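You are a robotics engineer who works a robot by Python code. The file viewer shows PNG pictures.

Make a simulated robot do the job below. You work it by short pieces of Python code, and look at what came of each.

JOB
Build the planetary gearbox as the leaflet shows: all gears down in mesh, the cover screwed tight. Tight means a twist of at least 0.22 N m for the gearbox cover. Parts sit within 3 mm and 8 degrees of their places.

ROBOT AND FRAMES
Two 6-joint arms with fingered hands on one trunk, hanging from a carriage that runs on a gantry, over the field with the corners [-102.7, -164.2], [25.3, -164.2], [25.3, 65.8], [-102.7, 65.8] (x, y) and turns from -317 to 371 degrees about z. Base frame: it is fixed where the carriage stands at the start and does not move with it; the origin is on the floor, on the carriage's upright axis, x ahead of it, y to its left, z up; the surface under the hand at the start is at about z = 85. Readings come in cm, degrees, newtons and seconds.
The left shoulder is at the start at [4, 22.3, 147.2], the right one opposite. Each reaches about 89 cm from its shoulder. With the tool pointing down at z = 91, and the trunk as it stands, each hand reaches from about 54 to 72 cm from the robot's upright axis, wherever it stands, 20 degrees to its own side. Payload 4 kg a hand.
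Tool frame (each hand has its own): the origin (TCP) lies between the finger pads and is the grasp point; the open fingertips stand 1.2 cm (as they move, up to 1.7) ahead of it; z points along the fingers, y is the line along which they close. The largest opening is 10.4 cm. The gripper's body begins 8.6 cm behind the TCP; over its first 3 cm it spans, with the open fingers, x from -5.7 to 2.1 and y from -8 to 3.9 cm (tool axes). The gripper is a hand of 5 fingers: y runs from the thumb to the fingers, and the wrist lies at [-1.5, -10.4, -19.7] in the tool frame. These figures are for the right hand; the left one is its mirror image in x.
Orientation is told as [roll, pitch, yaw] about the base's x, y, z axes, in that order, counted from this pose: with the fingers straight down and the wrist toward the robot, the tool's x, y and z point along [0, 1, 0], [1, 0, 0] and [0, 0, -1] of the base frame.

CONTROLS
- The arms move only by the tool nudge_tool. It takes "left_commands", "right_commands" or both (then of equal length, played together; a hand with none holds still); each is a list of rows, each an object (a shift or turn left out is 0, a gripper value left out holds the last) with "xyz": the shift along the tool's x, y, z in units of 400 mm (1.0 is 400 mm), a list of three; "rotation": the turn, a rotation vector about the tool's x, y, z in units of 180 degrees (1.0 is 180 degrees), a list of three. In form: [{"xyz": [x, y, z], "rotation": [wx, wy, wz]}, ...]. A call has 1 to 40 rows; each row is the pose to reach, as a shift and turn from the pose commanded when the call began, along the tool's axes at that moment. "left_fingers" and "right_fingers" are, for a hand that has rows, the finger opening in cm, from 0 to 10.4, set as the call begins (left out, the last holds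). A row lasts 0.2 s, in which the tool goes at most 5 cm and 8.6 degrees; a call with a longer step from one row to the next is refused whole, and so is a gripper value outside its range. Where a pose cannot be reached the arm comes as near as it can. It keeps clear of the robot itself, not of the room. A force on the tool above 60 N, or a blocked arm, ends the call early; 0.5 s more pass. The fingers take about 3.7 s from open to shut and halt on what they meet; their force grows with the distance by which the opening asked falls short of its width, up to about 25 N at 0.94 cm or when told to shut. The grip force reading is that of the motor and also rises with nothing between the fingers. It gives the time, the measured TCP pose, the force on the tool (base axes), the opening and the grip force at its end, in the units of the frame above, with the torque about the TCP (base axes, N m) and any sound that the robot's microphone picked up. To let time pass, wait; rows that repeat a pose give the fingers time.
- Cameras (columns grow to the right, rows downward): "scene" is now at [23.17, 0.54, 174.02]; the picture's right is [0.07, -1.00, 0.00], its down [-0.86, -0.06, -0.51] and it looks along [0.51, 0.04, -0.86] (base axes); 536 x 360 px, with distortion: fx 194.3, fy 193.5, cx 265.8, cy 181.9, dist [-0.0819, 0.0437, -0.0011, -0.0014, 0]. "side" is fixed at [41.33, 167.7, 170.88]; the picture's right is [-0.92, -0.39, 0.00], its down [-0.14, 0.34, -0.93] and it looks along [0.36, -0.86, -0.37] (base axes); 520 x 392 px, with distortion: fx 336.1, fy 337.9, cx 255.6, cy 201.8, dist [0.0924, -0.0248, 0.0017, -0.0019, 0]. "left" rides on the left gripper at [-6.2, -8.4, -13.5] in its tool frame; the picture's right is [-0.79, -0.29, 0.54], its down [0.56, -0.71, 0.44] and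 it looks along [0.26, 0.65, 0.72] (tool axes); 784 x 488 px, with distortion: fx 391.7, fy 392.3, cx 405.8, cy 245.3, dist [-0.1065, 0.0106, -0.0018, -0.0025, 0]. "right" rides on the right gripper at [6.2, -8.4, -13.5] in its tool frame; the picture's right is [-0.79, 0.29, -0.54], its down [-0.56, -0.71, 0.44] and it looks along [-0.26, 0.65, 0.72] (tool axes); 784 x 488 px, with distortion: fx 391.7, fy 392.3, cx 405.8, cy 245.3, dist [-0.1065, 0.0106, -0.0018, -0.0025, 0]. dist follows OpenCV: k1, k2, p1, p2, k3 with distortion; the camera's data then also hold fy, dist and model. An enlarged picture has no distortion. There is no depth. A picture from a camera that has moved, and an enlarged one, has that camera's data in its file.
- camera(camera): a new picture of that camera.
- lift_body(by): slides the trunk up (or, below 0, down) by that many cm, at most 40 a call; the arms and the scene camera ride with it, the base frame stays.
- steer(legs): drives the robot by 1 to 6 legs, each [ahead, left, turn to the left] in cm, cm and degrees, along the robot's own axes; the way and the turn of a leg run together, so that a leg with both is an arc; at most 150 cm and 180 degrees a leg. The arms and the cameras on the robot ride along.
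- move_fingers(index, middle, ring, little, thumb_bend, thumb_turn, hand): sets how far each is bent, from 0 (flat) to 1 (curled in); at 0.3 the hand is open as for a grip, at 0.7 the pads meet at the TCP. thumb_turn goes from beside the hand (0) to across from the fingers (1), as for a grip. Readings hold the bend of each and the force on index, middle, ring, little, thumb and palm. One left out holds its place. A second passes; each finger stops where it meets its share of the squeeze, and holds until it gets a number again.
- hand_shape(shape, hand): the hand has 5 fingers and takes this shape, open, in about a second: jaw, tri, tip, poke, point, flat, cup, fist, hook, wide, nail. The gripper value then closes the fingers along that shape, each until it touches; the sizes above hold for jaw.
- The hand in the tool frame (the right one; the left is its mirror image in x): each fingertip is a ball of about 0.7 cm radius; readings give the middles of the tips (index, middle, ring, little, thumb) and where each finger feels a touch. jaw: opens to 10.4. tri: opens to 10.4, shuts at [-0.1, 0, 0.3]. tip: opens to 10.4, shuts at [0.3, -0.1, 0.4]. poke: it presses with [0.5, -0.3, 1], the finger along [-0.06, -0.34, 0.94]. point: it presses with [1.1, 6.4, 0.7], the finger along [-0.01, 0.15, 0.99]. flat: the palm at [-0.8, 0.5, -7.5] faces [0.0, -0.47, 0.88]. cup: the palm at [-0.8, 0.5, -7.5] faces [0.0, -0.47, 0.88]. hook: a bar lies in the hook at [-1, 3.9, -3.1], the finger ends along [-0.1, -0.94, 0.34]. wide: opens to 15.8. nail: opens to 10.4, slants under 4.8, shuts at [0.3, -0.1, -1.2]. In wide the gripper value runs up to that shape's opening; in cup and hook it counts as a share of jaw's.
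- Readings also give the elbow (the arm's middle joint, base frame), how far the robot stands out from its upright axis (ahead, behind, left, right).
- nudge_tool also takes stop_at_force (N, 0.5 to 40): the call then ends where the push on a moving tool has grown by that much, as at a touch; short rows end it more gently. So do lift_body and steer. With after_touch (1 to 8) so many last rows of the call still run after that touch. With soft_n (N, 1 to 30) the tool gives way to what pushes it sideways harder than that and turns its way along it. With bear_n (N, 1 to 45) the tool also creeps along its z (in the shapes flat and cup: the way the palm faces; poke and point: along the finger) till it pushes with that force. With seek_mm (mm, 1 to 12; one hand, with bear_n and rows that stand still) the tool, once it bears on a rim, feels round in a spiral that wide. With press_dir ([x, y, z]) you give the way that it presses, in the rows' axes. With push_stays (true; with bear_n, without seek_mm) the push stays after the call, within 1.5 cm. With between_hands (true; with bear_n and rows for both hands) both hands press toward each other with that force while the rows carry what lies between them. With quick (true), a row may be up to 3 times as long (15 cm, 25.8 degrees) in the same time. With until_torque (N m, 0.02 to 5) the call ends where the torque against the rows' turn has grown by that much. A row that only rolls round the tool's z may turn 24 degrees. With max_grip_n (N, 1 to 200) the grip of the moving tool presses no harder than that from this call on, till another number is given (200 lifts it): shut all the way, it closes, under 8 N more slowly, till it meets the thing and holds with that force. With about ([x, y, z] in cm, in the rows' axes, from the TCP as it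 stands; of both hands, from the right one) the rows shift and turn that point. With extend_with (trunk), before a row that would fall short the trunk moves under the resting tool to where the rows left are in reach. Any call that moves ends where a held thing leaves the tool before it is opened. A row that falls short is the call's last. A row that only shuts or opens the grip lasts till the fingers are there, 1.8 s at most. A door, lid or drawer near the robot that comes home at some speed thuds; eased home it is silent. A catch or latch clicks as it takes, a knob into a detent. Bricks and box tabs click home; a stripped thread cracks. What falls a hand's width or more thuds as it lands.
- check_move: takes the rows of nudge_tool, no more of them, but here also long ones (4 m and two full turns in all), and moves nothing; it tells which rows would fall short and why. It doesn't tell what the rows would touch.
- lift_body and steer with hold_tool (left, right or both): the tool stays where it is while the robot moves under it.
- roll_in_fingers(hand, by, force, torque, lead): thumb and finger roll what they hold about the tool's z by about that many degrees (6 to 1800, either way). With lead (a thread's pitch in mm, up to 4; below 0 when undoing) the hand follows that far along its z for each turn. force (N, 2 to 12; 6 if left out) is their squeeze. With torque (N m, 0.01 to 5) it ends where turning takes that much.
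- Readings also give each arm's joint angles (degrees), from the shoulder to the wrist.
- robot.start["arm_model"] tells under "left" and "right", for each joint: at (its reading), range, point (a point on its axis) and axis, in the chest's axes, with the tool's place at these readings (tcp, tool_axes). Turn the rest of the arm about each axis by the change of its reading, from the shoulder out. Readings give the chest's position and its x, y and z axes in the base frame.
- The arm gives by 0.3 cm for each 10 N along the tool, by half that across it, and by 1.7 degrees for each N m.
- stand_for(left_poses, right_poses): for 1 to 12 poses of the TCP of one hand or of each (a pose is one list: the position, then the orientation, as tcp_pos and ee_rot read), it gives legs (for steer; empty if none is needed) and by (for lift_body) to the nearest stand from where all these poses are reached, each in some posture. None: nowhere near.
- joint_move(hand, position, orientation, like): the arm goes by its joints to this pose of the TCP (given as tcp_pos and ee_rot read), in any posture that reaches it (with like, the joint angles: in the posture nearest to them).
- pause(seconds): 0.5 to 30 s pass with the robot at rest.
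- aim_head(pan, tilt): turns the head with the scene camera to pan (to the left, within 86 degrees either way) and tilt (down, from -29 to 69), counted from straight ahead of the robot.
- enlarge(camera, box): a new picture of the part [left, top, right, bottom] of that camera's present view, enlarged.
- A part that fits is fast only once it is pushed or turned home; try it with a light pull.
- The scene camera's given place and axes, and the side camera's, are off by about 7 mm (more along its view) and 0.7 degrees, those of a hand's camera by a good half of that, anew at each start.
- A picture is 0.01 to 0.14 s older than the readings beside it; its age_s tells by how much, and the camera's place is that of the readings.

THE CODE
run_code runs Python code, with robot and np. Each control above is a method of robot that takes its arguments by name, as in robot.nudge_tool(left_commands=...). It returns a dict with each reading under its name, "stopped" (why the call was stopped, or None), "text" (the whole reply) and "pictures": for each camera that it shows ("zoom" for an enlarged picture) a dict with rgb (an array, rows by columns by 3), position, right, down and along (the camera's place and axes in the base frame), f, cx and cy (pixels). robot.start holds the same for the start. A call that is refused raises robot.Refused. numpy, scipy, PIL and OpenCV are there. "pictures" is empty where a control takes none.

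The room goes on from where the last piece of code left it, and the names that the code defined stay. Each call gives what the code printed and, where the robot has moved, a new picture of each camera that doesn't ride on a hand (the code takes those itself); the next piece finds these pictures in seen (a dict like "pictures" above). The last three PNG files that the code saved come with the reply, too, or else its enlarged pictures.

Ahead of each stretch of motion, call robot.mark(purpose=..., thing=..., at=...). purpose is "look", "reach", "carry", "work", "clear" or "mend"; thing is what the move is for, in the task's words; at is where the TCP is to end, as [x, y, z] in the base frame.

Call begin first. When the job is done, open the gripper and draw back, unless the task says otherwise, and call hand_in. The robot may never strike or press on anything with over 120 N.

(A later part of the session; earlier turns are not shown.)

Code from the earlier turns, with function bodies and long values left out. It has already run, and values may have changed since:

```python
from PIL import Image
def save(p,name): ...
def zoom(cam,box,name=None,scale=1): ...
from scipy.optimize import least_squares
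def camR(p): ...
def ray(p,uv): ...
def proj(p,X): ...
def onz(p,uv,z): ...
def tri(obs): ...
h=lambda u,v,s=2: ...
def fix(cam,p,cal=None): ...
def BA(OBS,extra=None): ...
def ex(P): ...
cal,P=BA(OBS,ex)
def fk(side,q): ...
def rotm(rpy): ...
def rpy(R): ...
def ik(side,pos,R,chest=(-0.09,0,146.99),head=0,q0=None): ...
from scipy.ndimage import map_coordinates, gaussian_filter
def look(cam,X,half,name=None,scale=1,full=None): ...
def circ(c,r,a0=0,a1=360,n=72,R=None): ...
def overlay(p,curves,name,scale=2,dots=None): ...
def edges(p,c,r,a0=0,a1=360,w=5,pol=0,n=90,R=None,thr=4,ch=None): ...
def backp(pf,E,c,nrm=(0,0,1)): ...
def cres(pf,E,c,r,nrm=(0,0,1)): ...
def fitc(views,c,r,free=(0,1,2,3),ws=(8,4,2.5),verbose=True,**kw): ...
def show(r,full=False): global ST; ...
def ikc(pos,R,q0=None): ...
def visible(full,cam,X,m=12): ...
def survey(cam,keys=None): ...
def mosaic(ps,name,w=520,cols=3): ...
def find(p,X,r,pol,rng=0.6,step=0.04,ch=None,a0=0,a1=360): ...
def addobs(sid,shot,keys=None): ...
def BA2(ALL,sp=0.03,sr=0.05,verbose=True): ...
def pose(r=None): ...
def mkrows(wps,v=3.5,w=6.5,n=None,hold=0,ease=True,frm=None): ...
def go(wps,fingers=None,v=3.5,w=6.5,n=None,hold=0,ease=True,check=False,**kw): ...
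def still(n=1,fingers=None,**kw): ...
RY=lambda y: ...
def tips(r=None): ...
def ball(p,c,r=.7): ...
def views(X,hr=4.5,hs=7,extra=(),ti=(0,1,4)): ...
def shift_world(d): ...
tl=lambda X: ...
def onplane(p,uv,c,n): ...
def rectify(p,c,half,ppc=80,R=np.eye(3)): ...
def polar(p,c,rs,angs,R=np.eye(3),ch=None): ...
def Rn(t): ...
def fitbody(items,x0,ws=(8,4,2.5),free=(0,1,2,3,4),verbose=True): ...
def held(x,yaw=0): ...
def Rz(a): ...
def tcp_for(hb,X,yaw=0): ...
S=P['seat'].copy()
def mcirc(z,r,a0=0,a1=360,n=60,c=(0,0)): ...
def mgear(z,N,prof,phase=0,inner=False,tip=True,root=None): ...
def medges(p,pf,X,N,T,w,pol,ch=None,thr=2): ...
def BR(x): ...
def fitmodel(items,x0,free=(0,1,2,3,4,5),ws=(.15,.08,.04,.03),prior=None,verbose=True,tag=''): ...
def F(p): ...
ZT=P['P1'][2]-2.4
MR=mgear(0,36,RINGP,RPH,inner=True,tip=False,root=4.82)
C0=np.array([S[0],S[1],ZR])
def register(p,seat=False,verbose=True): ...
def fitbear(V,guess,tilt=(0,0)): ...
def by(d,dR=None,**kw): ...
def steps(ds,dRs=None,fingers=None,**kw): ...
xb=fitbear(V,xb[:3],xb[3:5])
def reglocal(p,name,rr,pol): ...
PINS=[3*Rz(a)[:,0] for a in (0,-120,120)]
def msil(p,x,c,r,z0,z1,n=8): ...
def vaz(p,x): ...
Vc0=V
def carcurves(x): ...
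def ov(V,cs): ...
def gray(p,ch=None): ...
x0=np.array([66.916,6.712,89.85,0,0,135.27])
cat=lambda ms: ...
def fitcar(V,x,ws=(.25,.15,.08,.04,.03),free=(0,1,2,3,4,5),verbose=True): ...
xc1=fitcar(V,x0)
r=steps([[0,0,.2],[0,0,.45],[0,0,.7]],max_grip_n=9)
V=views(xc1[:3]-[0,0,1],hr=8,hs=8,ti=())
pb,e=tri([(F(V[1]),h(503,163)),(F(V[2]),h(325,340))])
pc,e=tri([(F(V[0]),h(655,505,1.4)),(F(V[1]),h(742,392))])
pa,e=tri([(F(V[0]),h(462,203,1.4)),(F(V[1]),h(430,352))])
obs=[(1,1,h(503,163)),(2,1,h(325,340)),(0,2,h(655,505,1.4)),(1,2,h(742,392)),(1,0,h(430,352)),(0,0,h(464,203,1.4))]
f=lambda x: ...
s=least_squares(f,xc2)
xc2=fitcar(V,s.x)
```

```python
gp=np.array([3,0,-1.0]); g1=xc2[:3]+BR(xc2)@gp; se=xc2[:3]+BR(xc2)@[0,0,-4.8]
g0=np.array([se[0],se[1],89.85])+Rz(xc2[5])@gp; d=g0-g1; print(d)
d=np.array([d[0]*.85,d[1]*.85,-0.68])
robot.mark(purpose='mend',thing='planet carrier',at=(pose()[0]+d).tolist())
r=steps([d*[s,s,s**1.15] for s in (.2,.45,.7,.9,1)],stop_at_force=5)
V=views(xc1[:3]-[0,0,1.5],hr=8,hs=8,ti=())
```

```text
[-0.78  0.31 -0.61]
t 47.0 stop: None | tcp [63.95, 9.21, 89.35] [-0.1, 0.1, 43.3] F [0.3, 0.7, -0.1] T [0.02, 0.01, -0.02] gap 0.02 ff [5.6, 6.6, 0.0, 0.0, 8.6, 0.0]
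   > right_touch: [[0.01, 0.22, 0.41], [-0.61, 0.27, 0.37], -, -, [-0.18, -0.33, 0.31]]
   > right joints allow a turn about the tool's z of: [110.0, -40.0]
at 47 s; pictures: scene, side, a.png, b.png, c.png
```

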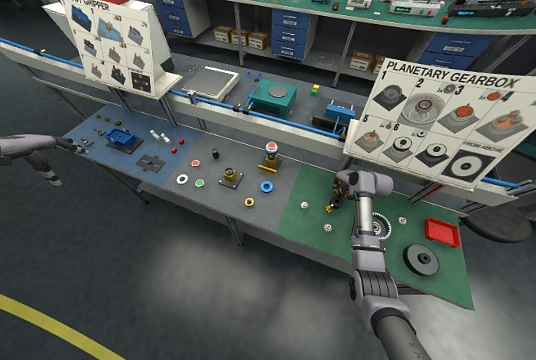

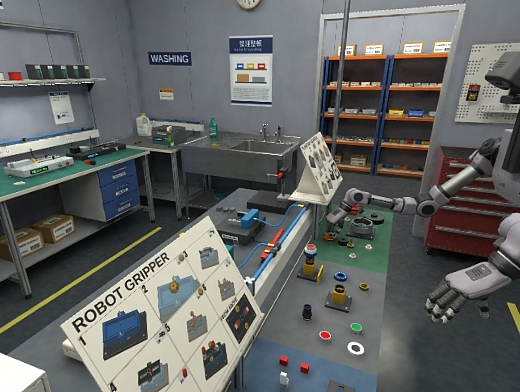

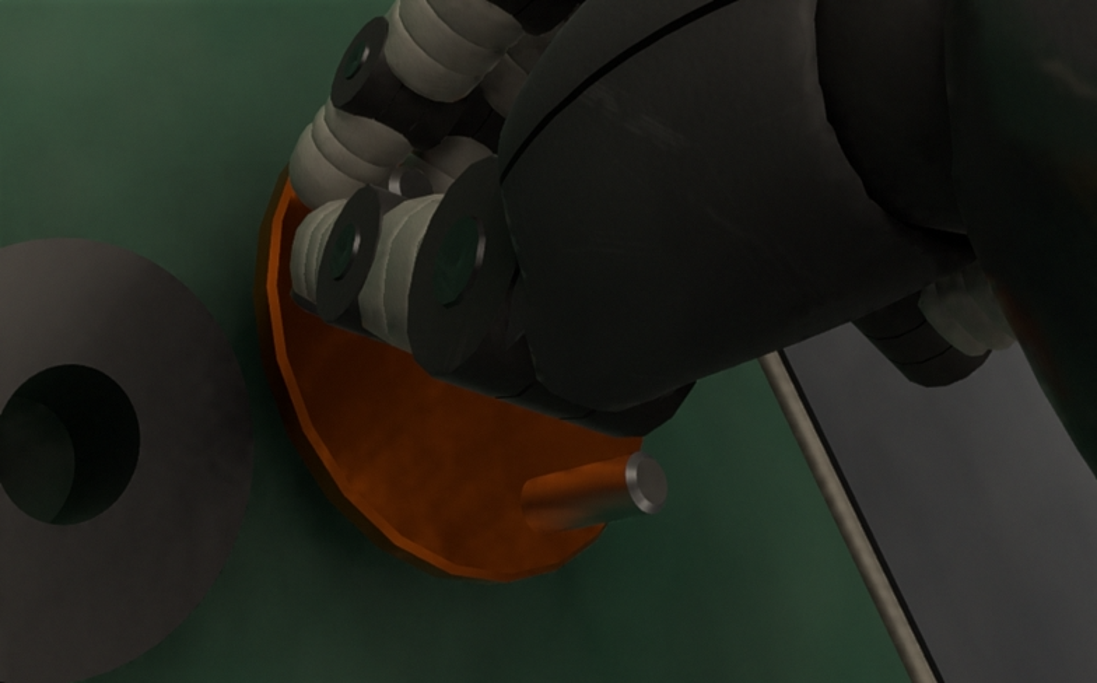

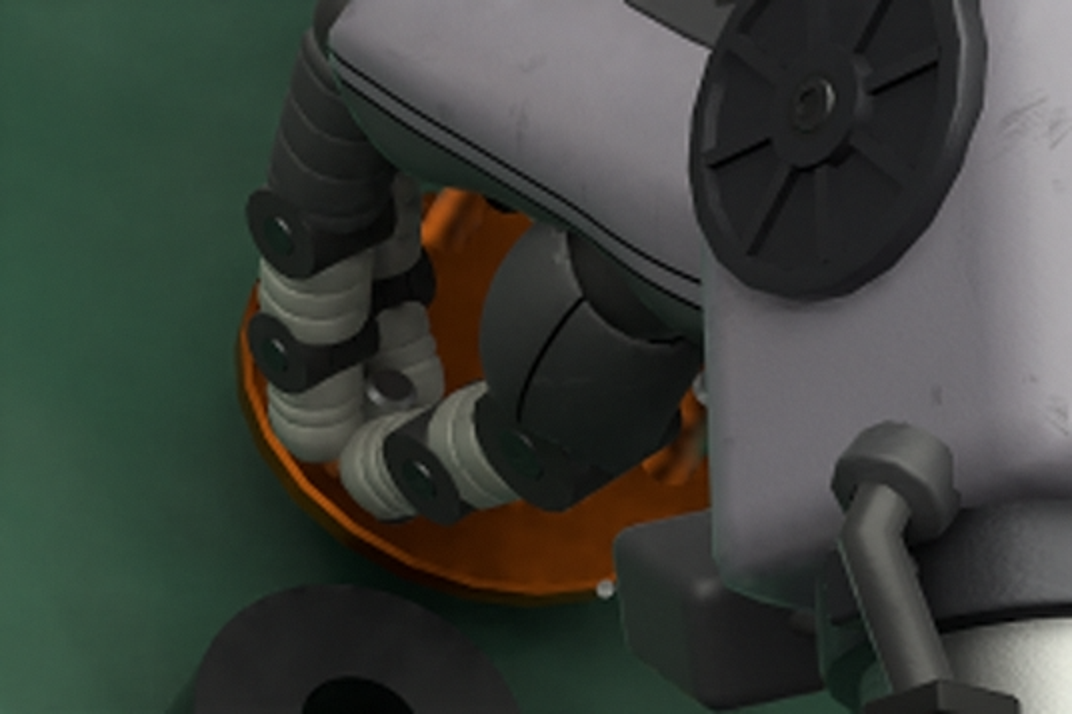

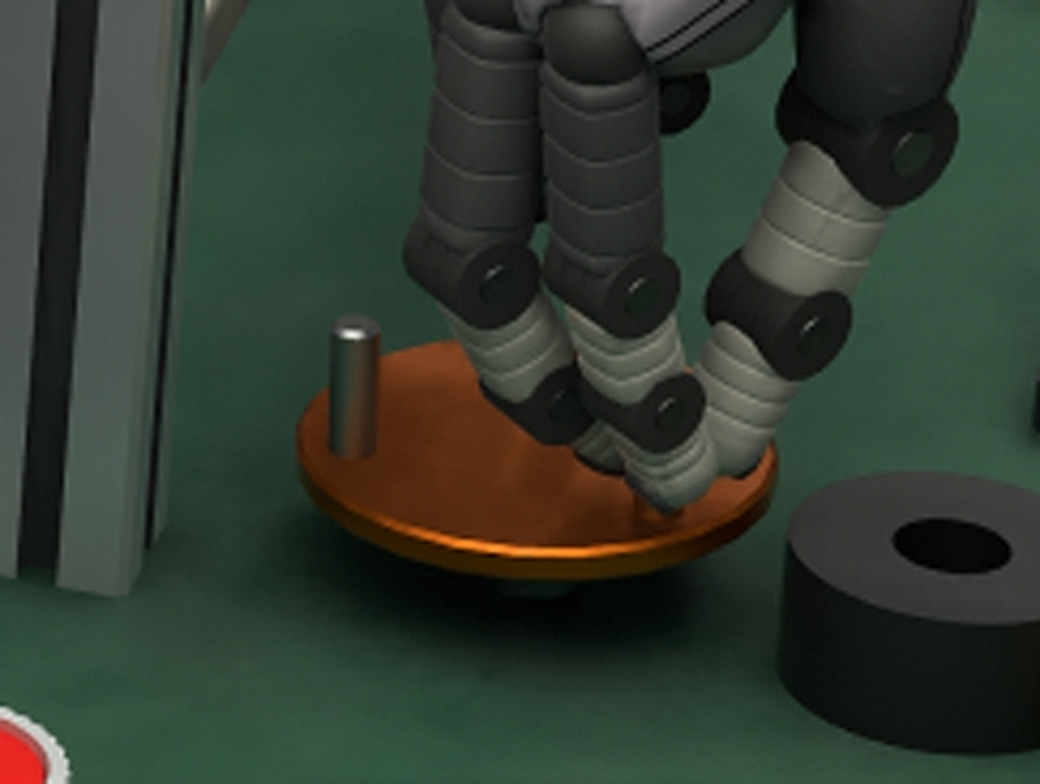

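```python
robot.mark(purpose='mend',thing='planet carrier',at=(pose()[0]).tolist())
r=still(1,fingers=2.2); print(r['right_fingertips'])
V=views(xc1[:3]-[0,0,1.5],hr=8,hs=8,ti=())
def regstand(V):
    for p in V:
        p['shift']=np.zeros(3); xs=np.r_[P['stand'],0,0,0]; az=vaz(p,xs)
        x=fitmodel([(p,mcirc(0,.94),1,None),(p,mcirc(0,2.6,az-70,az+70),0,(1,-1,0))],xs,free=(0,1,2),prior=[.03]*6,ws=(.25,.15,.08,.04),verbose=False); p['shift']=P['stand']-x[:3]; print('  reg',p['cam'],p['shift'])
regstand(V)
xc3=fitcar(V,[66.45,7.1,89.85,0,0,139],ws=(.5,.35,.25,.15,.08,.04,.03),free=(0,1,5)); ov(V,carcurves(xc3))
```

```text
t 48.0 stop: None | tcp [63.94, 9.21, 89.35] [-0.1, 0.2, 43.3] F [0.0, 0.8, -0.4] T [-0.01, -0.02, 0.01] gap 2.27 ff [0.0, 0.0, 0.0, 0.0, 0.1, 0.1]
   > right_mean force: [-0.18, 0.22, 0.17]
   > right joints allow a turn about the tool's z of: [110.0, -40.0]
[[0.72, 1.82, 0.45], [-1.03, 1.84, 0.37], [-2.6, -0.75, -5.49], [-4.23, -0.99, -6.17], [0.04, -1.93, 0.29]]
  reg right [ 0.05  0.04 -0.03]
  reg scene [0.07 0.02 0.03]
  reg side [-0.  0.  0.]
   carrier [66.365, 7.128, 89.85, 0.0, 0.0, 141.354] ['16/80:0.63', '3/36:0.95', '3/48:0.89', '20/80:0.64', '10/36:0.43', '17/48:0.24', '21/80:0.63', '13/36:0.56', '32/48:0.35']
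at 48 s; pictures: scene, side, a.png, b.png, c.png
```

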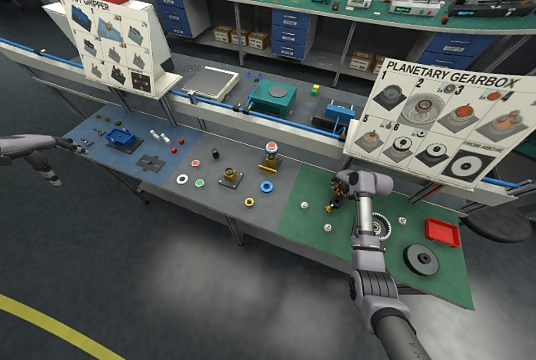

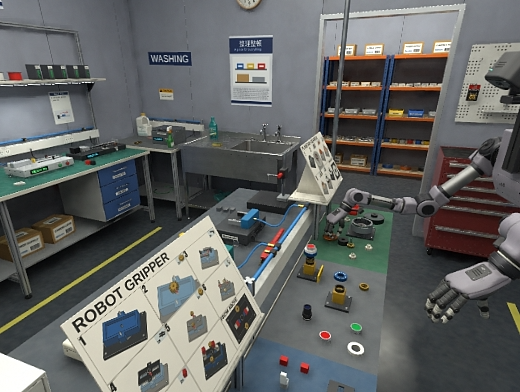

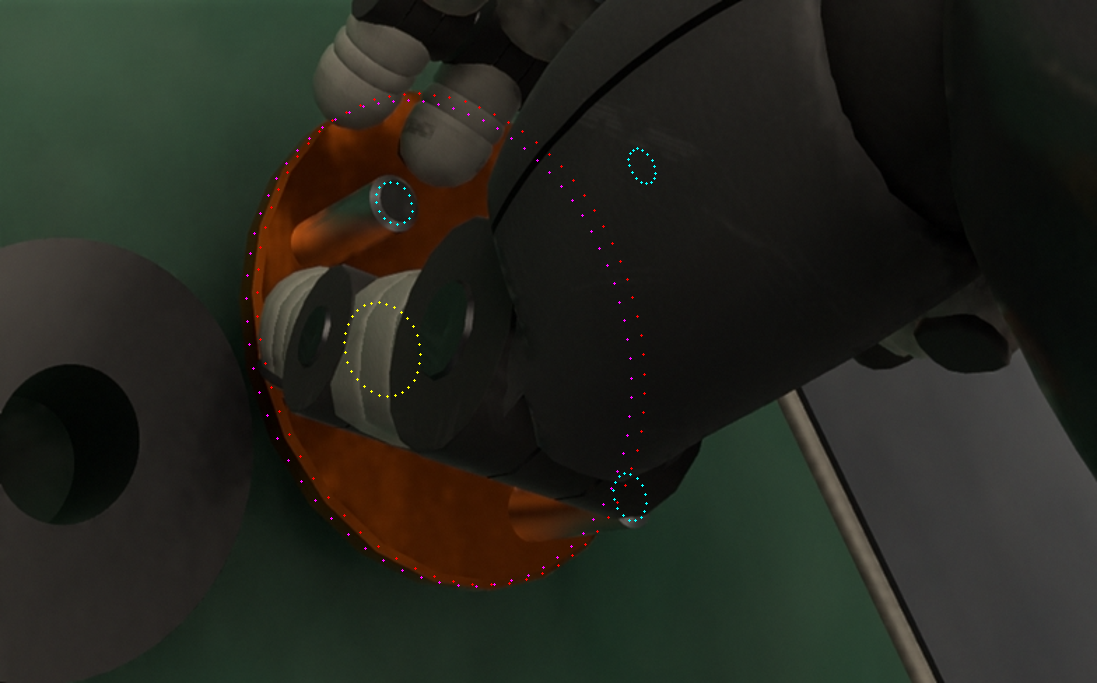

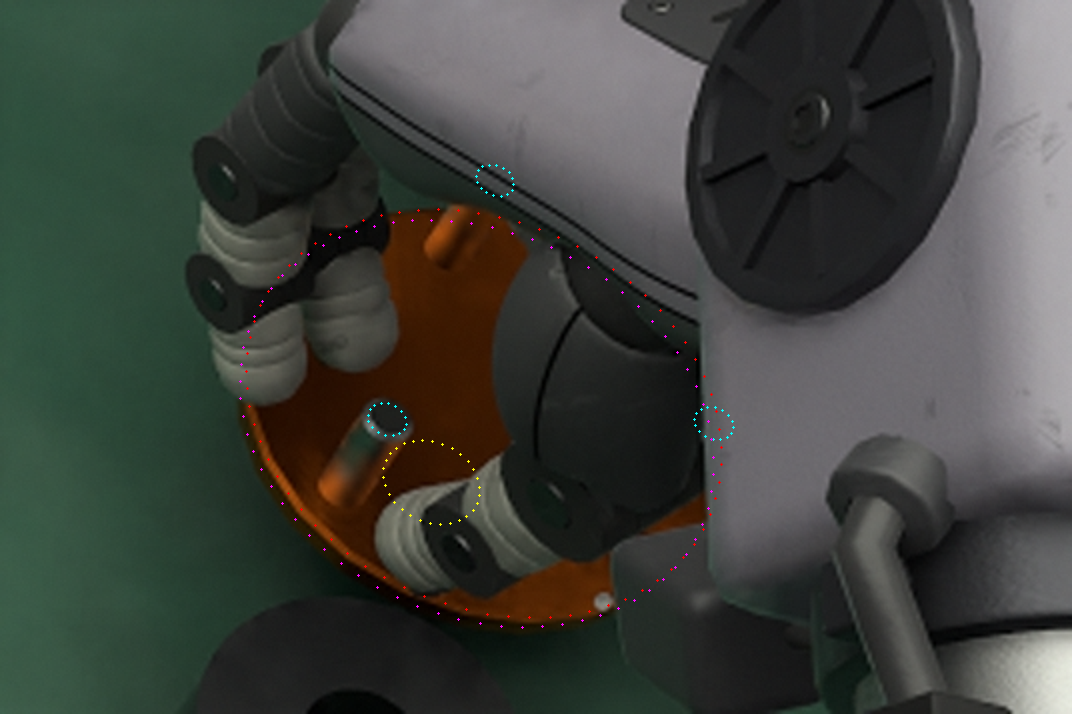

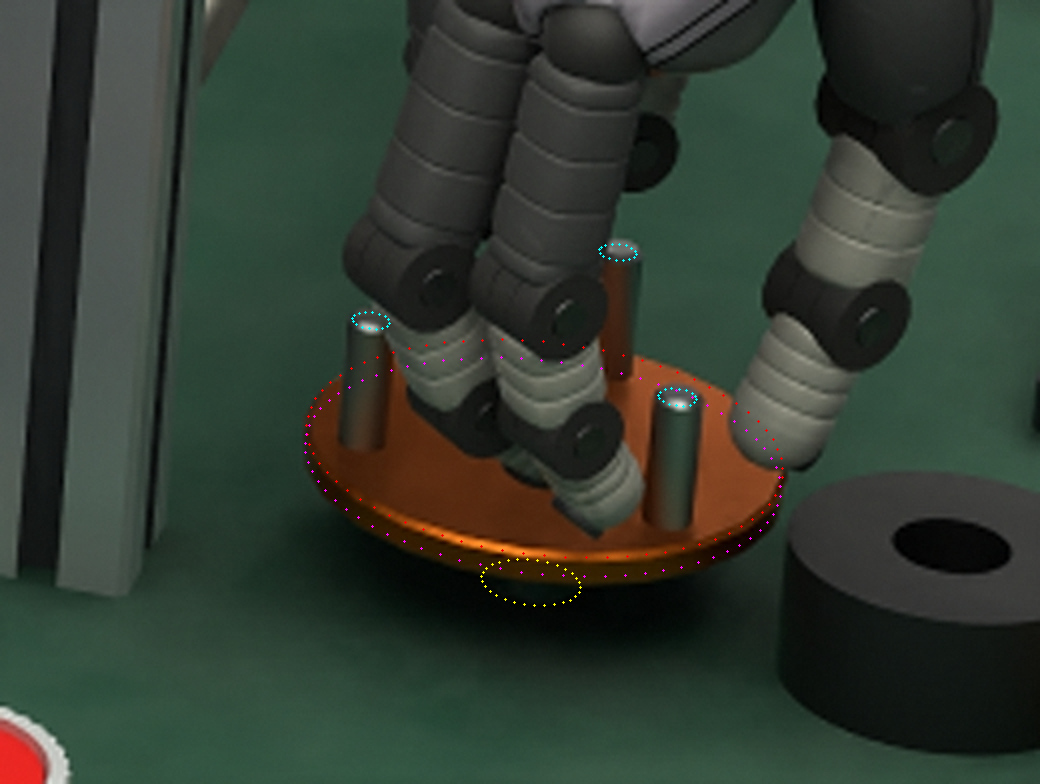

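```python
R=RY(58); ZD=89.85-2.525
tgt=np.r_[xc3[:2],ZD+0.36+0.05]-R@[0,-.08,0]
p0,Rr=pose()
robot.mark(purpose='mend',thing='planet carrier',at=(tgt+[0,0,1.1]).tolist())
r=go([(p0+[0,0,2.1],RY(45)),(np.r_[tgt[:2],91.6],R)],fingers=8.9,n=11)
r=go([(tgt+[0,0,1.1],R)],v=.8,stop_at_force=2.5); print(r['right_fingertips'])
V=views(xc3[:3]-[0,0,1],hr=9,hs=9)
```

```text
t 50.5 stop: None | tcp [66.5, 7.12, 91.62] [0.1, -0.2, 58.0] F [0.6, 0.1, 0.1] T [-0.01, -0.03, -0.02] gap 8.91 ff [0.0, 0.0, 0.1, 0.1, 0.0, 0.1]
   > right joints allow a turn about the tool's z of: [120.0, -20.0]
t 52.1 stop: None | tcp [66.31, 7.22, 88.87] [0.1, -0.2, 58.0] F [-0.3, -0.2, 0.2] T [-0.02, 0.01, 0.02] gap 8.91 ff [0.1, 0.0, 0.0, 0.0, 0.0, 0.0]
   > right joints allow a turn about the tool's z of: [120.0, -10.0]
[[0.93, 5.08, 0.41], [-1.01, 5.09, 0.42], [-2.6, -0.75, -5.49], [-4.23, -0.99, -6.17], [-0.01, -5.29, 0.24]]
at 52 s; pictures: scene, side, a.png, b.png, c.png
```

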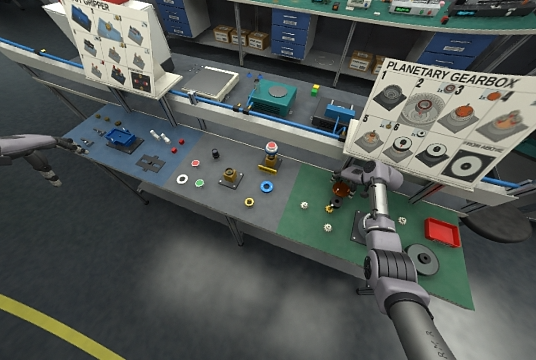

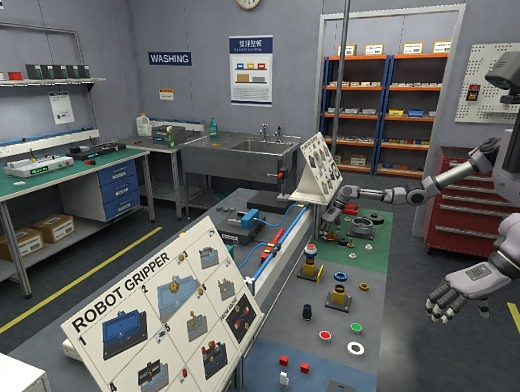

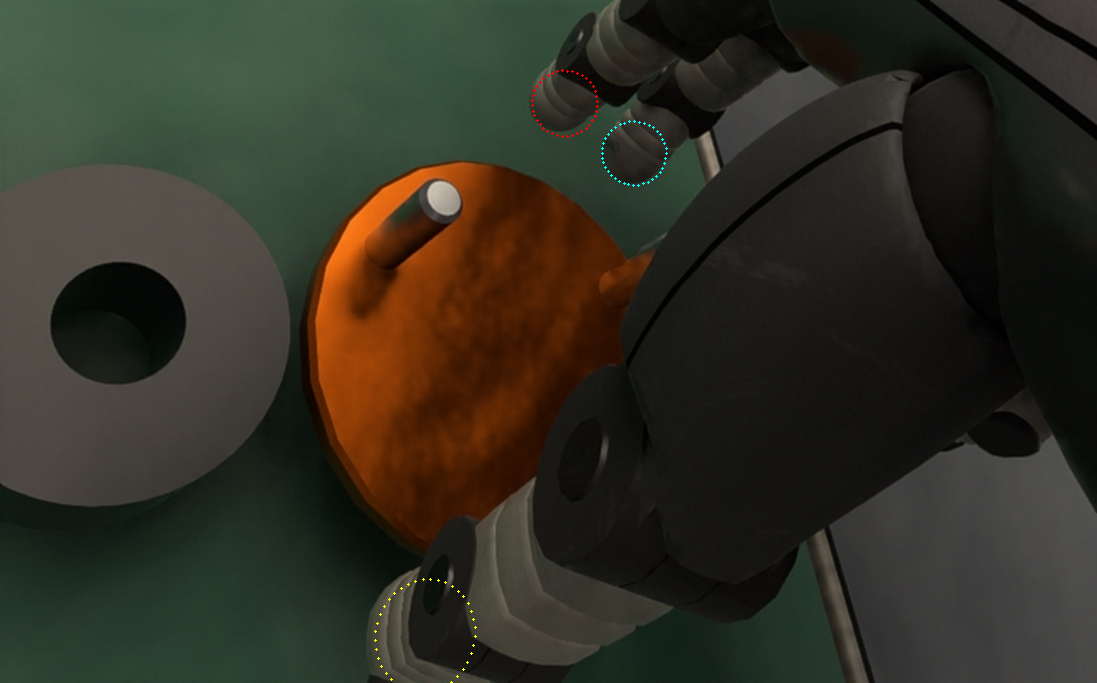

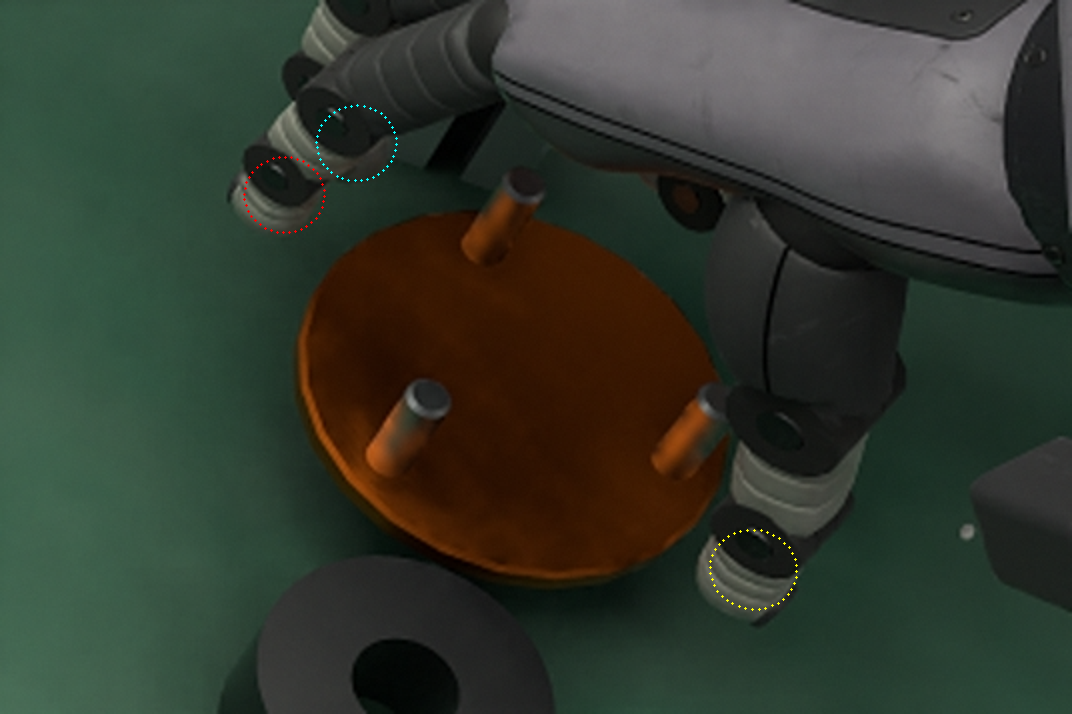

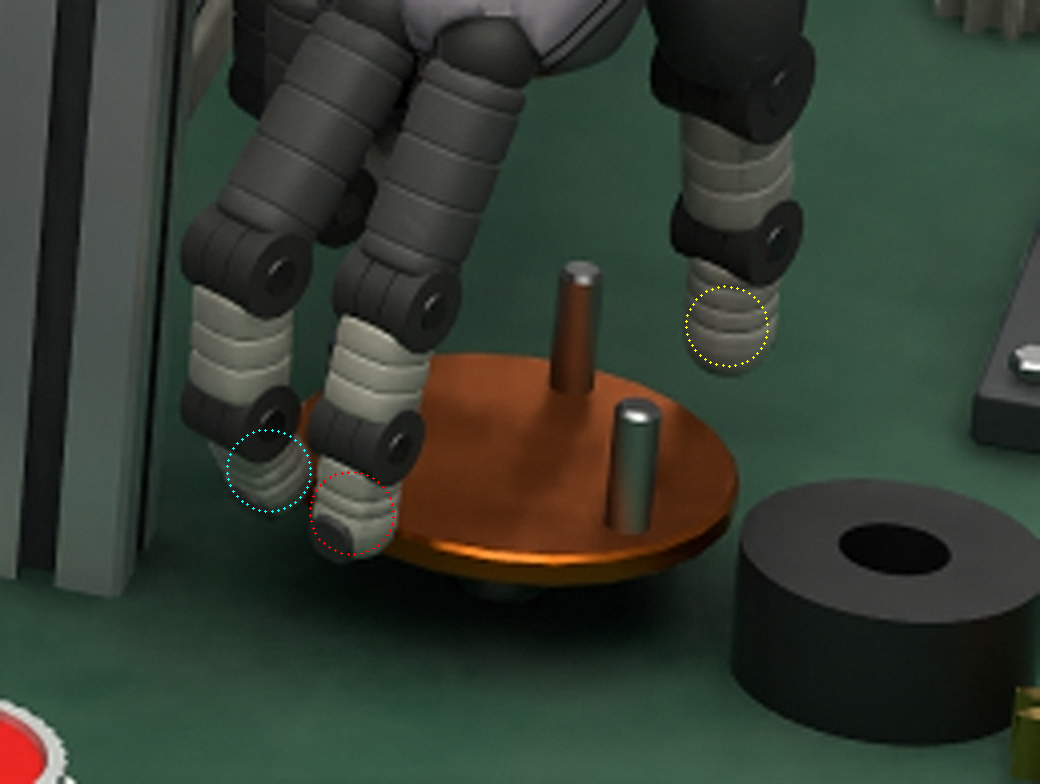

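```python
regstand(V); xc3=fitcar(V,xc3,free=(0,1,2,5))
tp=tips(); p0,Rr=pose()
CT=[(0,0,h(564,99,1.4)),(1,0,h(272,195)),(2,0,h(352,518)),(0,1,h(633,153,1.4)),(2,1,h(268,477)),(0,4,h(420,630,1.4)),(1,4,h(741,574)),(2,4,h(727,331))]
for i in (0,1,4):
    X,e=tri([(F(V[k]),uv) for k,j,uv in CT if j==i]); print(i,X,X-tp[i],e,'rel disc',(X-[*xc3[:2],ZD])@Rr)
X,e=tri([(F(V[1]),h(685,197)),(F(V[2]),h(352,207))]); print('ring DIP',tl(X),e)
```

```text
reg right [-0.03  0.09  0.01]
  reg scene [0.02 0.02 0.02]
  reg side [-0.02  0.01 -0.  ]
   carrier [66.35, 7.126, 89.867, 0.0, 0.0, 141.397] ['27/80:0.40', '9/36:0.49', '18/48:0.43', '42/80:0.57', '24/36:0.16', '26/48:0.35', '14/80:0.90', '17/36:0.41', '30/48:0.26']
0 [68.16 12.23 88.5 ] [-0.06  0.21  0.02] [0.02, 0.02, 0.02] rel disc [ 1.18  5.29 -1.15]
1 [69.84 11.13 88.42] [-0.03  0.13 -0.05] [0.02, 0.02] rel disc [-0.83  5.25 -1.07]
4 [63.44  2.9  88.57] [-0.08  0.17 -0.04] [0.01, 0.03, 0.04] rel disc [ 0.23 -5.12 -1.27]
ring DIP [-3.59  0.36 -2.01] [0.28, 0.28]
at 52 s; pictures: none, as the robot has not moved
```

```python
print('ring DIP',tl(onplane(V[1],h(685,197),p0+Rr@[-1.75,0,0],Rr[:,0])), 'PIP?',tl(onplane(V[2],h(352,207),p0+Rr@[-1.9,0,0],Rr[:,0])))
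d=Rr@[-.2,-.12,1.12]; w=Rr[:,0]*-0.6
print('thumb dz',np.cross(np.radians(w),Rr@[0,-4.4,0])[2])
robot.mark(purpose='reach',thing='planet carrier',at=(p0+d).tolist())
ss=(.25,.55,.85,1)
r=steps([d*s for s in ss],[w*s for s in ss],fingers=8.2,stop_at_force=2.5); print(r['right_fingertips'])
V=views(xc3[:3]-[0,0,2],hr=9,hs=8); regstand(V); p0,Rr=pose(); print((tips()[[0,1,4]]-[*xc3[:2],ZD])@Rr)
```

```text
ring DIP [-1.75 -0.12 -3.92] PIP? [-1.9   2.55 -3.55]
thumb dz -0.046076341359303025
t 53.3 stop: None | tcp [66.48, 6.95, 87.79] [-0.2, -0.7, 57.9] F [0.3, 0.4, 0.2] T [0.01, 0.06, -0.01] gap 8.13 ff [0.0, 0.1, 0.1, 0.0, 0.0, 0.0]
   > right joints allow a turn about the tool's z of: [120.0, -10.0]
[[0.94, 4.81, 0.45], [-0.98, 4.68, 0.5], [-2.6, -0.75, -5.49], [-4.23, -0.99, -6.17], [-0.04, -4.9, 0.27]]
  reg right [-0.01  0.17 -0.02]
  reg scene [0.03 0.03 0.02]
  reg side [0. 0. 0.]
[[ 0.73  4.74 -0.02]
 [-1.19  4.61  0.03]
 [-0.25 -4.97 -0.2 ]]
at 53 s; pictures: scene, side, a.png, b.png, c.png
```

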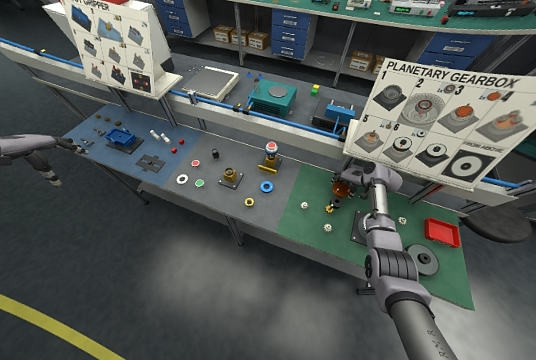

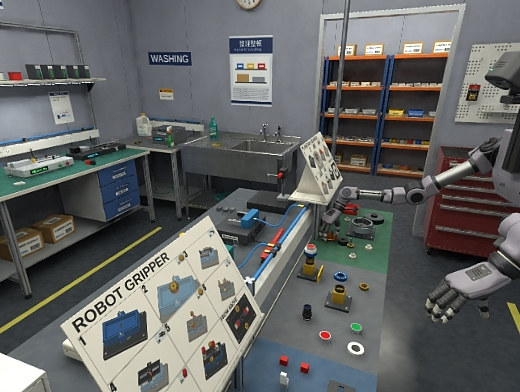

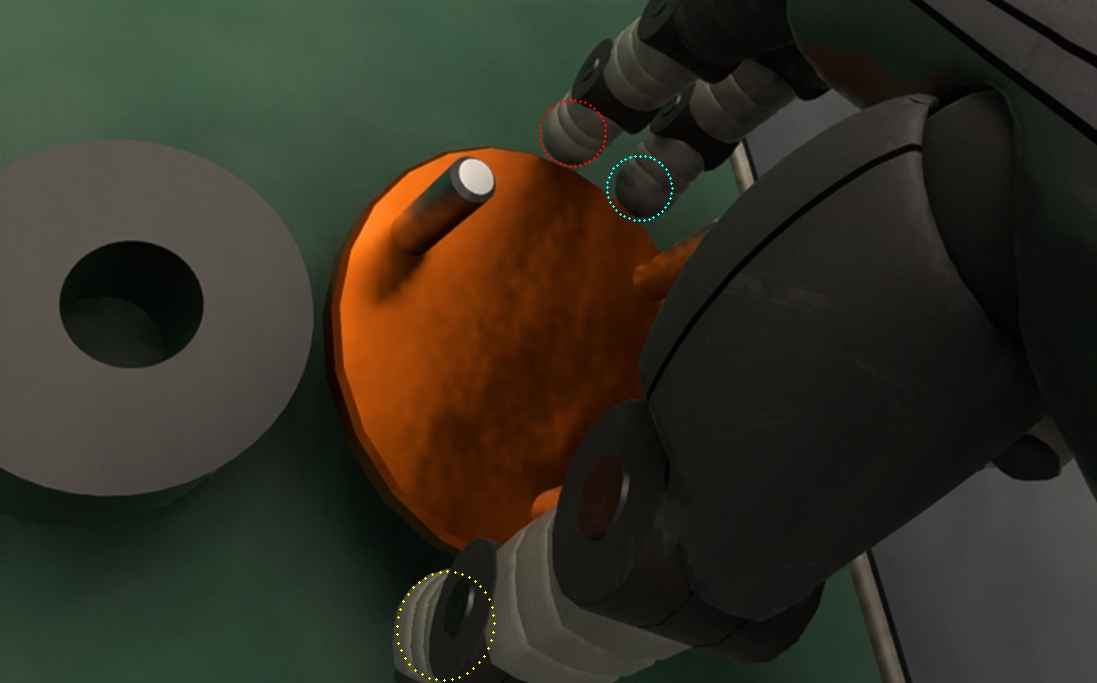

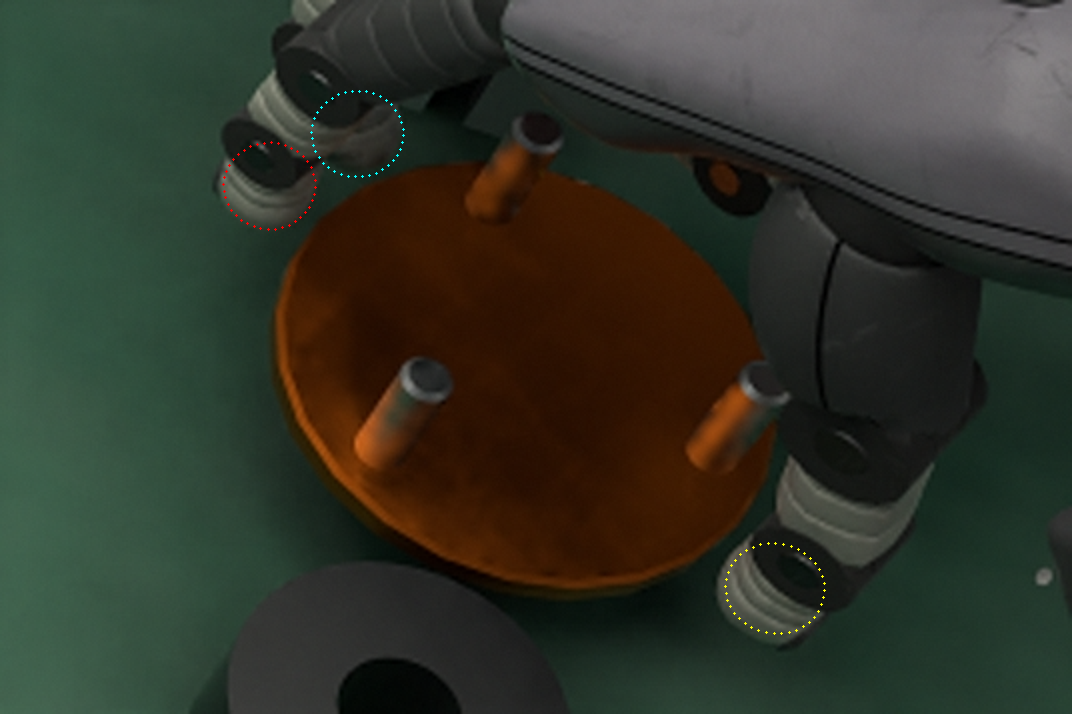

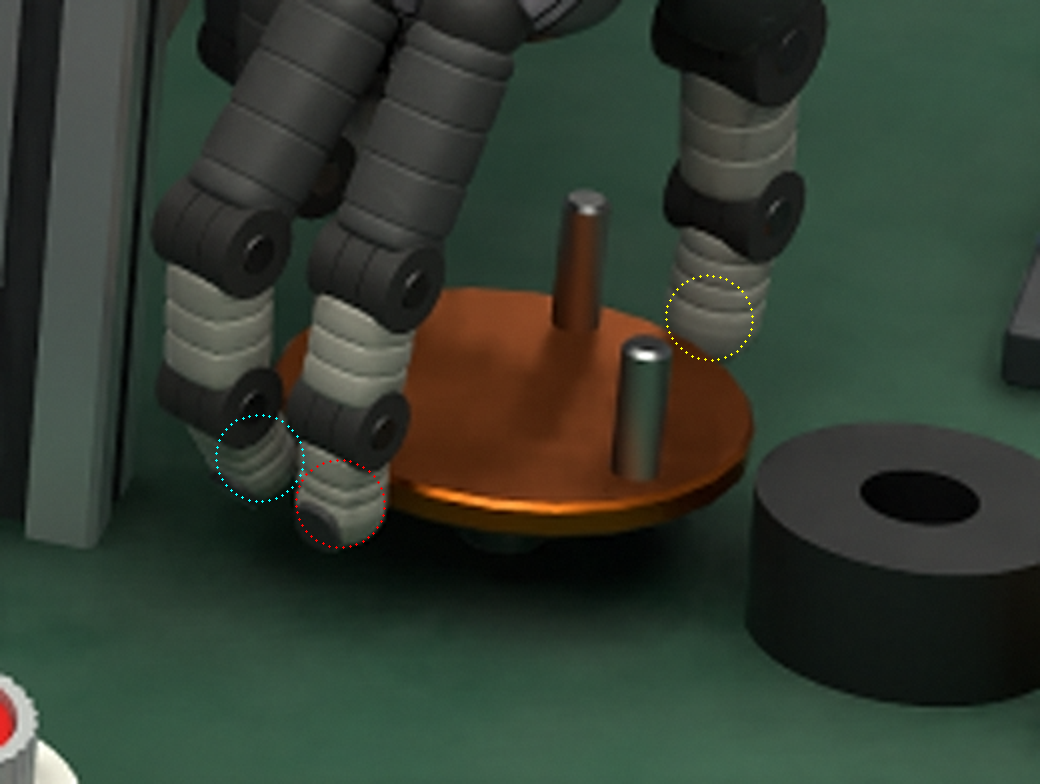

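```python
robot.mark(purpose='reach',thing='planet carrier',at=pose()[0].tolist())
r=still(1,fingers=0,max_grip_n=7); print(r['right_fingertips'],r['right_grasp_force'])
V=views(xc3[:3]-[0,0,2],hr=9,hs=8,ti=()); regstand(V); xc4=fitcar(V,xc3)
ff=r['right_finger forces']
if ff[0]>1.5 and ff[1]>1.5 and ff[4]>4 and np.hypot(*xc4[3:5])<4:
    robot.mark(purpose='carry',thing='planet carrier',at=(pose()[0]+[0,0,.8]).tolist())
    r=steps([[0,0,.2],[0,0,.5],[0,0,.8]]); print(r['right_fingertips'],r['right_grasp_force'])
    V=views(xc3[:3]-[0,0,1.3],hr=9,hs=8,ti=()); regstand(V); xc4=fitcar(V,xc4+[0,0,.8,0,0,0])
ov(V,carcurves(xc4))
```

```text
t 54.6 stop: None | tcp [66.44, 7.01, 87.72] [-0.2, -0.6, 57.9] F [0.4, -0.5, -0.2] T [-0.02, -0.01, 0.03] gap 7.19 ff [3.7, 2.5, 0.0, 0.0, 6.2, 0.0]
   > right_mean force: [-0.13, 0.08, 0.14]
   > right_touch: [[0.77, 3.82, 0.39], [-0.89, 3.72, 0.32], -, -, [0.09, -3.94, 0.25]]
   > right joints allow a turn about the tool's z of: [120.0, -10.0]
[[0.89, 4.29, 0.47], [-1.01, 4.2, 0.4], [-2.58, -0.64, -6.12], [-4.18, -0.97, -6.54], [-0.05, -4.34, 0.29]] 7.1
  reg right [-0.01  0.16 -0.03]
  reg scene [0.02 0.04 0.02]
  reg side [0. 0. 0.]
   carrier [66.298, 7.103, 89.873, 0.031, -0.162, 141.044] ['22/80:0.47', '6/36:0.55', '22/48:0.41', '36/80:0.55', '20/36:0.39', '27/48:0.34', '11/80:0.84', '16/36:0.47', '31/48:0.38']
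t 55.8 stop: None | tcp [66.36, 7.01, 88.56] [-0.1, -0.6, 57.9] F [0.1, -0.6, -0.2] T [0.01, 0.01, 0.03] gap 7.19 ff [3.7, 2.4, 0.1, 0.0, 6.2, 0.0]
   > right_touch: [[0.76, 3.79, 0.36], [-0.89, 3.71, 0.36], -, -, [0.18, -3.94, 0.27]]
   > right joints allow a turn about the tool's z of: [120.0, -10.0]
[[0.89, 4.29, 0.47], [-1.01, 4.2, 0.4], [-2.64, -0.43, -6.66], [-4.28, -0.81, -7.12], [-0.05, -4.34, 0.29]] 7.1
  reg right [-0.09  0.15 -0.06]
  reg scene [0.07 0.02 0.03]
  reg side [ 0.02 -0.    0.02]
   carrier [66.22, 7.143, 90.584, -0.031, -0.184, 141.011] ['23/80:0.35', '7/36:0.28', '24/48:0.25', '37/80:0.49', '24/36:0.20', '26/48:0.31', '20/80:0.70', '13/36:0.49', '13/48:0.59']
at 56 s; pictures: scene, side, a.png, b.png, c.png
```

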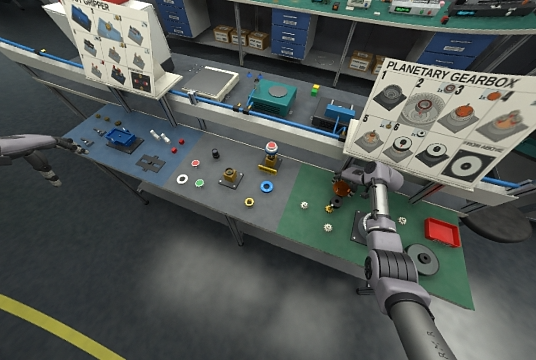

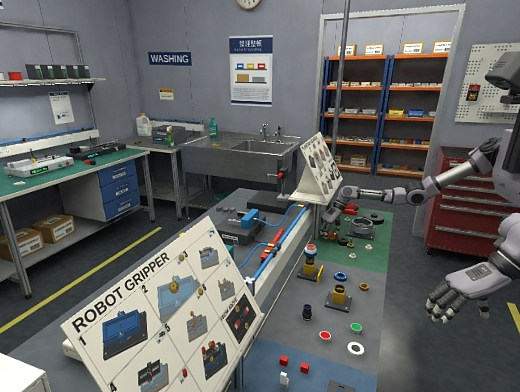

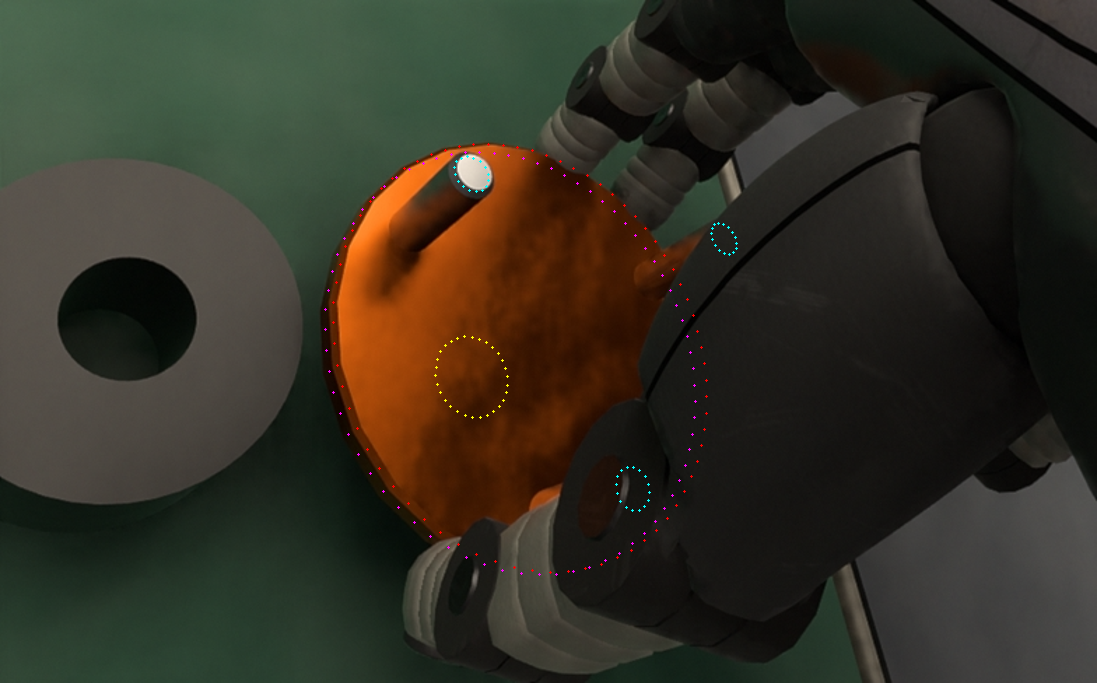

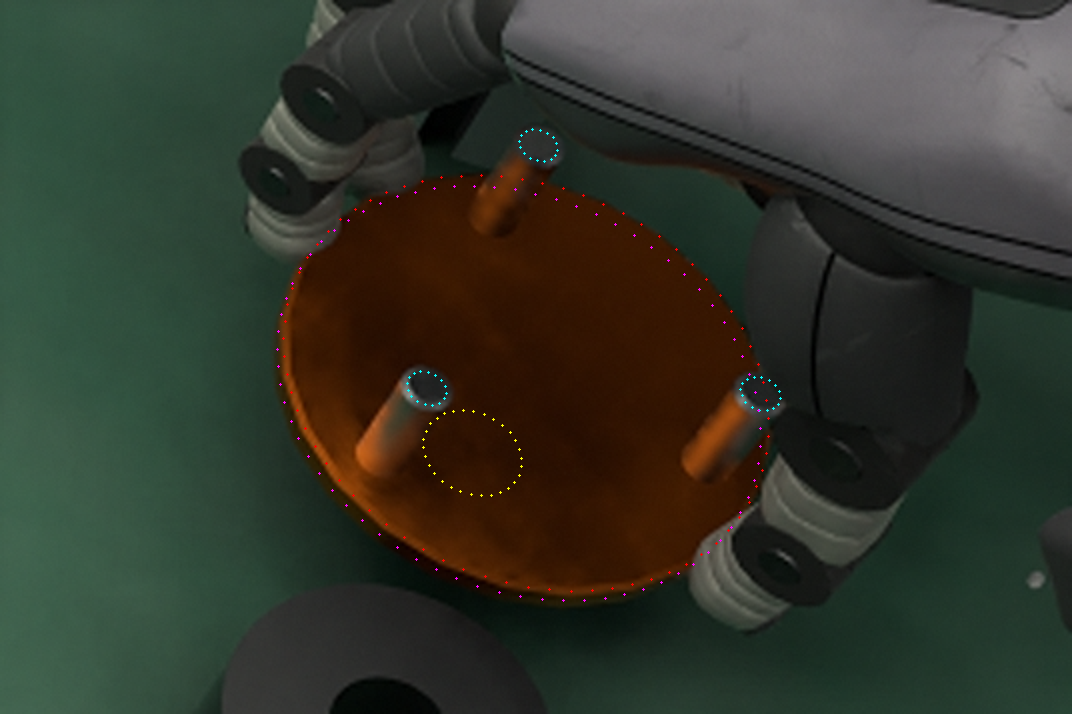

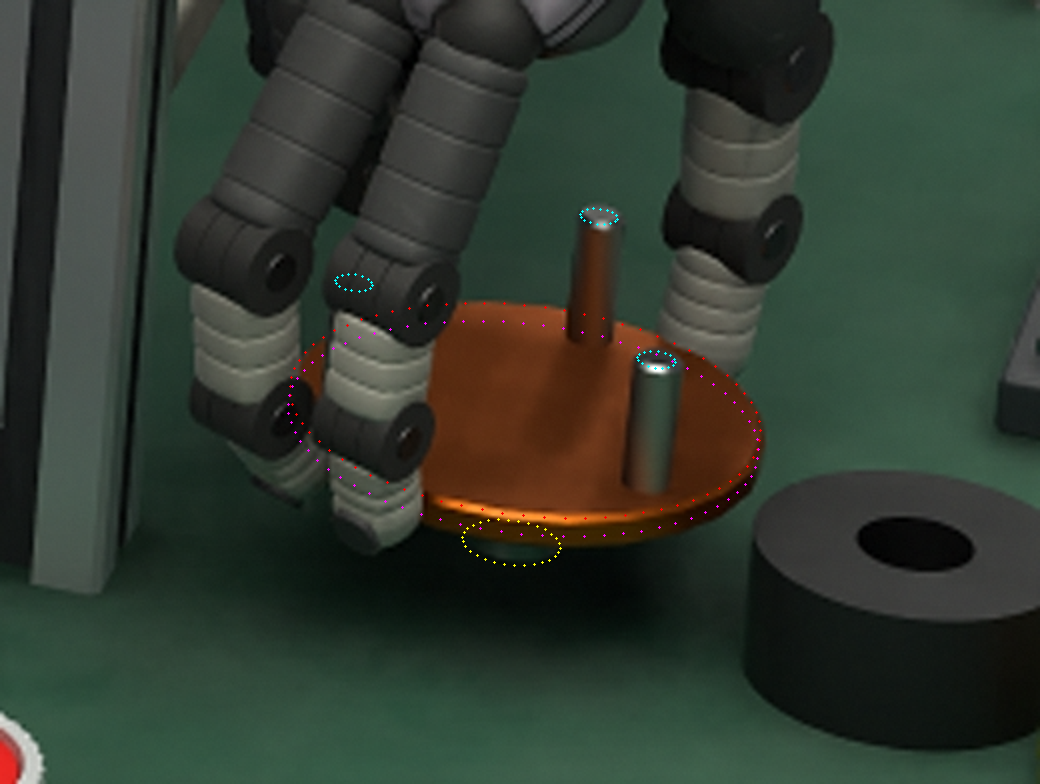

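```python
hc=held(xc4,xc4[5]); CY=123
ZB=89.73
tp_,R=tcp_for(hc,[S[0],S[1],ZB+4.8+1.0],CY); print(tp_,rpy(R))
wps=[([65.5,6,92.3],None),([59,-1.5,95.7],Rz(8)@R),(tp_+[.5,.5,1.9],R),(tp_,R)]
go(wps,check=True,v=2.2)
robot.mark(purpose='carry',thing='planet carrier',at=tp_.tolist())
r=go(wps,v=2.2)
def guess(hb):
    p0,Rr=pose(); Rb=Rr@hb[1]; n=Rb[:,2]; t=np.degrees([-n[1],n[0]]); M=Rn(t).T@Rb
    return np.r_[p0+Rr@hb[0],t,np.degrees(np.arctan2(M[1,0],M[0,0]))]
V=views(C0+[0,0,1],hr=9,hs=8.5,ti=())
for p in V: register(p)
g=guess(hc); print(g); xc5=fitcar(V,g); ov(V,carcurves(xc5)+[MR[0]+C0])
print('shaft end',xc5[:3]+BR(xc5)@[0,0,-4.8]-xb[:3])
```

```text
[52.73 -8.37 93.51] [ 0.07 -0.53 39.89]
every row is in reach
right fingertips at the last pose, as now bent (base frame): [[55.5, -4.9, 93.1], [56.8, -6.4, 93.1], [54.2, -10.8, 100.0], [54.9, -12.3, 100.5], [49.5, -11.2, 93.1]]
t 59.6 stop: None | tcp [52.73, -8.29, 93.22] [0.2, -0.7, 39.9] F [-0.4, 0.8, -0.9] T [0.02, -0.02, 0.05] gap 7.17 ff [3.7, 2.4, 0.0, 0.0, 6.0, 0.0]
   > right_touch: [[0.75, 3.79, 0.44], [-0.82, 3.67, 0.4], -, -, [0.1, -3.87, 0.34]]
   > right joints allow a turn about the tool's z of: [140.0, -80.0]
  reg right [-0.043, 0.137, -0.069]
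  reg scene [-0.035, 0.093, -0.006]
  reg side [0.01, 0.023, -0.134]
[ 52.64  -8.13  95.25   0.21  -0.05 123.01]
   carrier [52.692, -8.185, 95.241, 0.307, -0.17, 122.838] ['18/80:0.52', '5/36:0.73', '20/48:0.44', '38/80:0.31', '19/36:0.50', '39/48:0.17', '20/80:0.52', '8/36:0.38', '32/48:0.28']
shaft end [0.07 0.02 0.71]
at 60 s; pictures: scene, side, a.png, b.png, c.png
```

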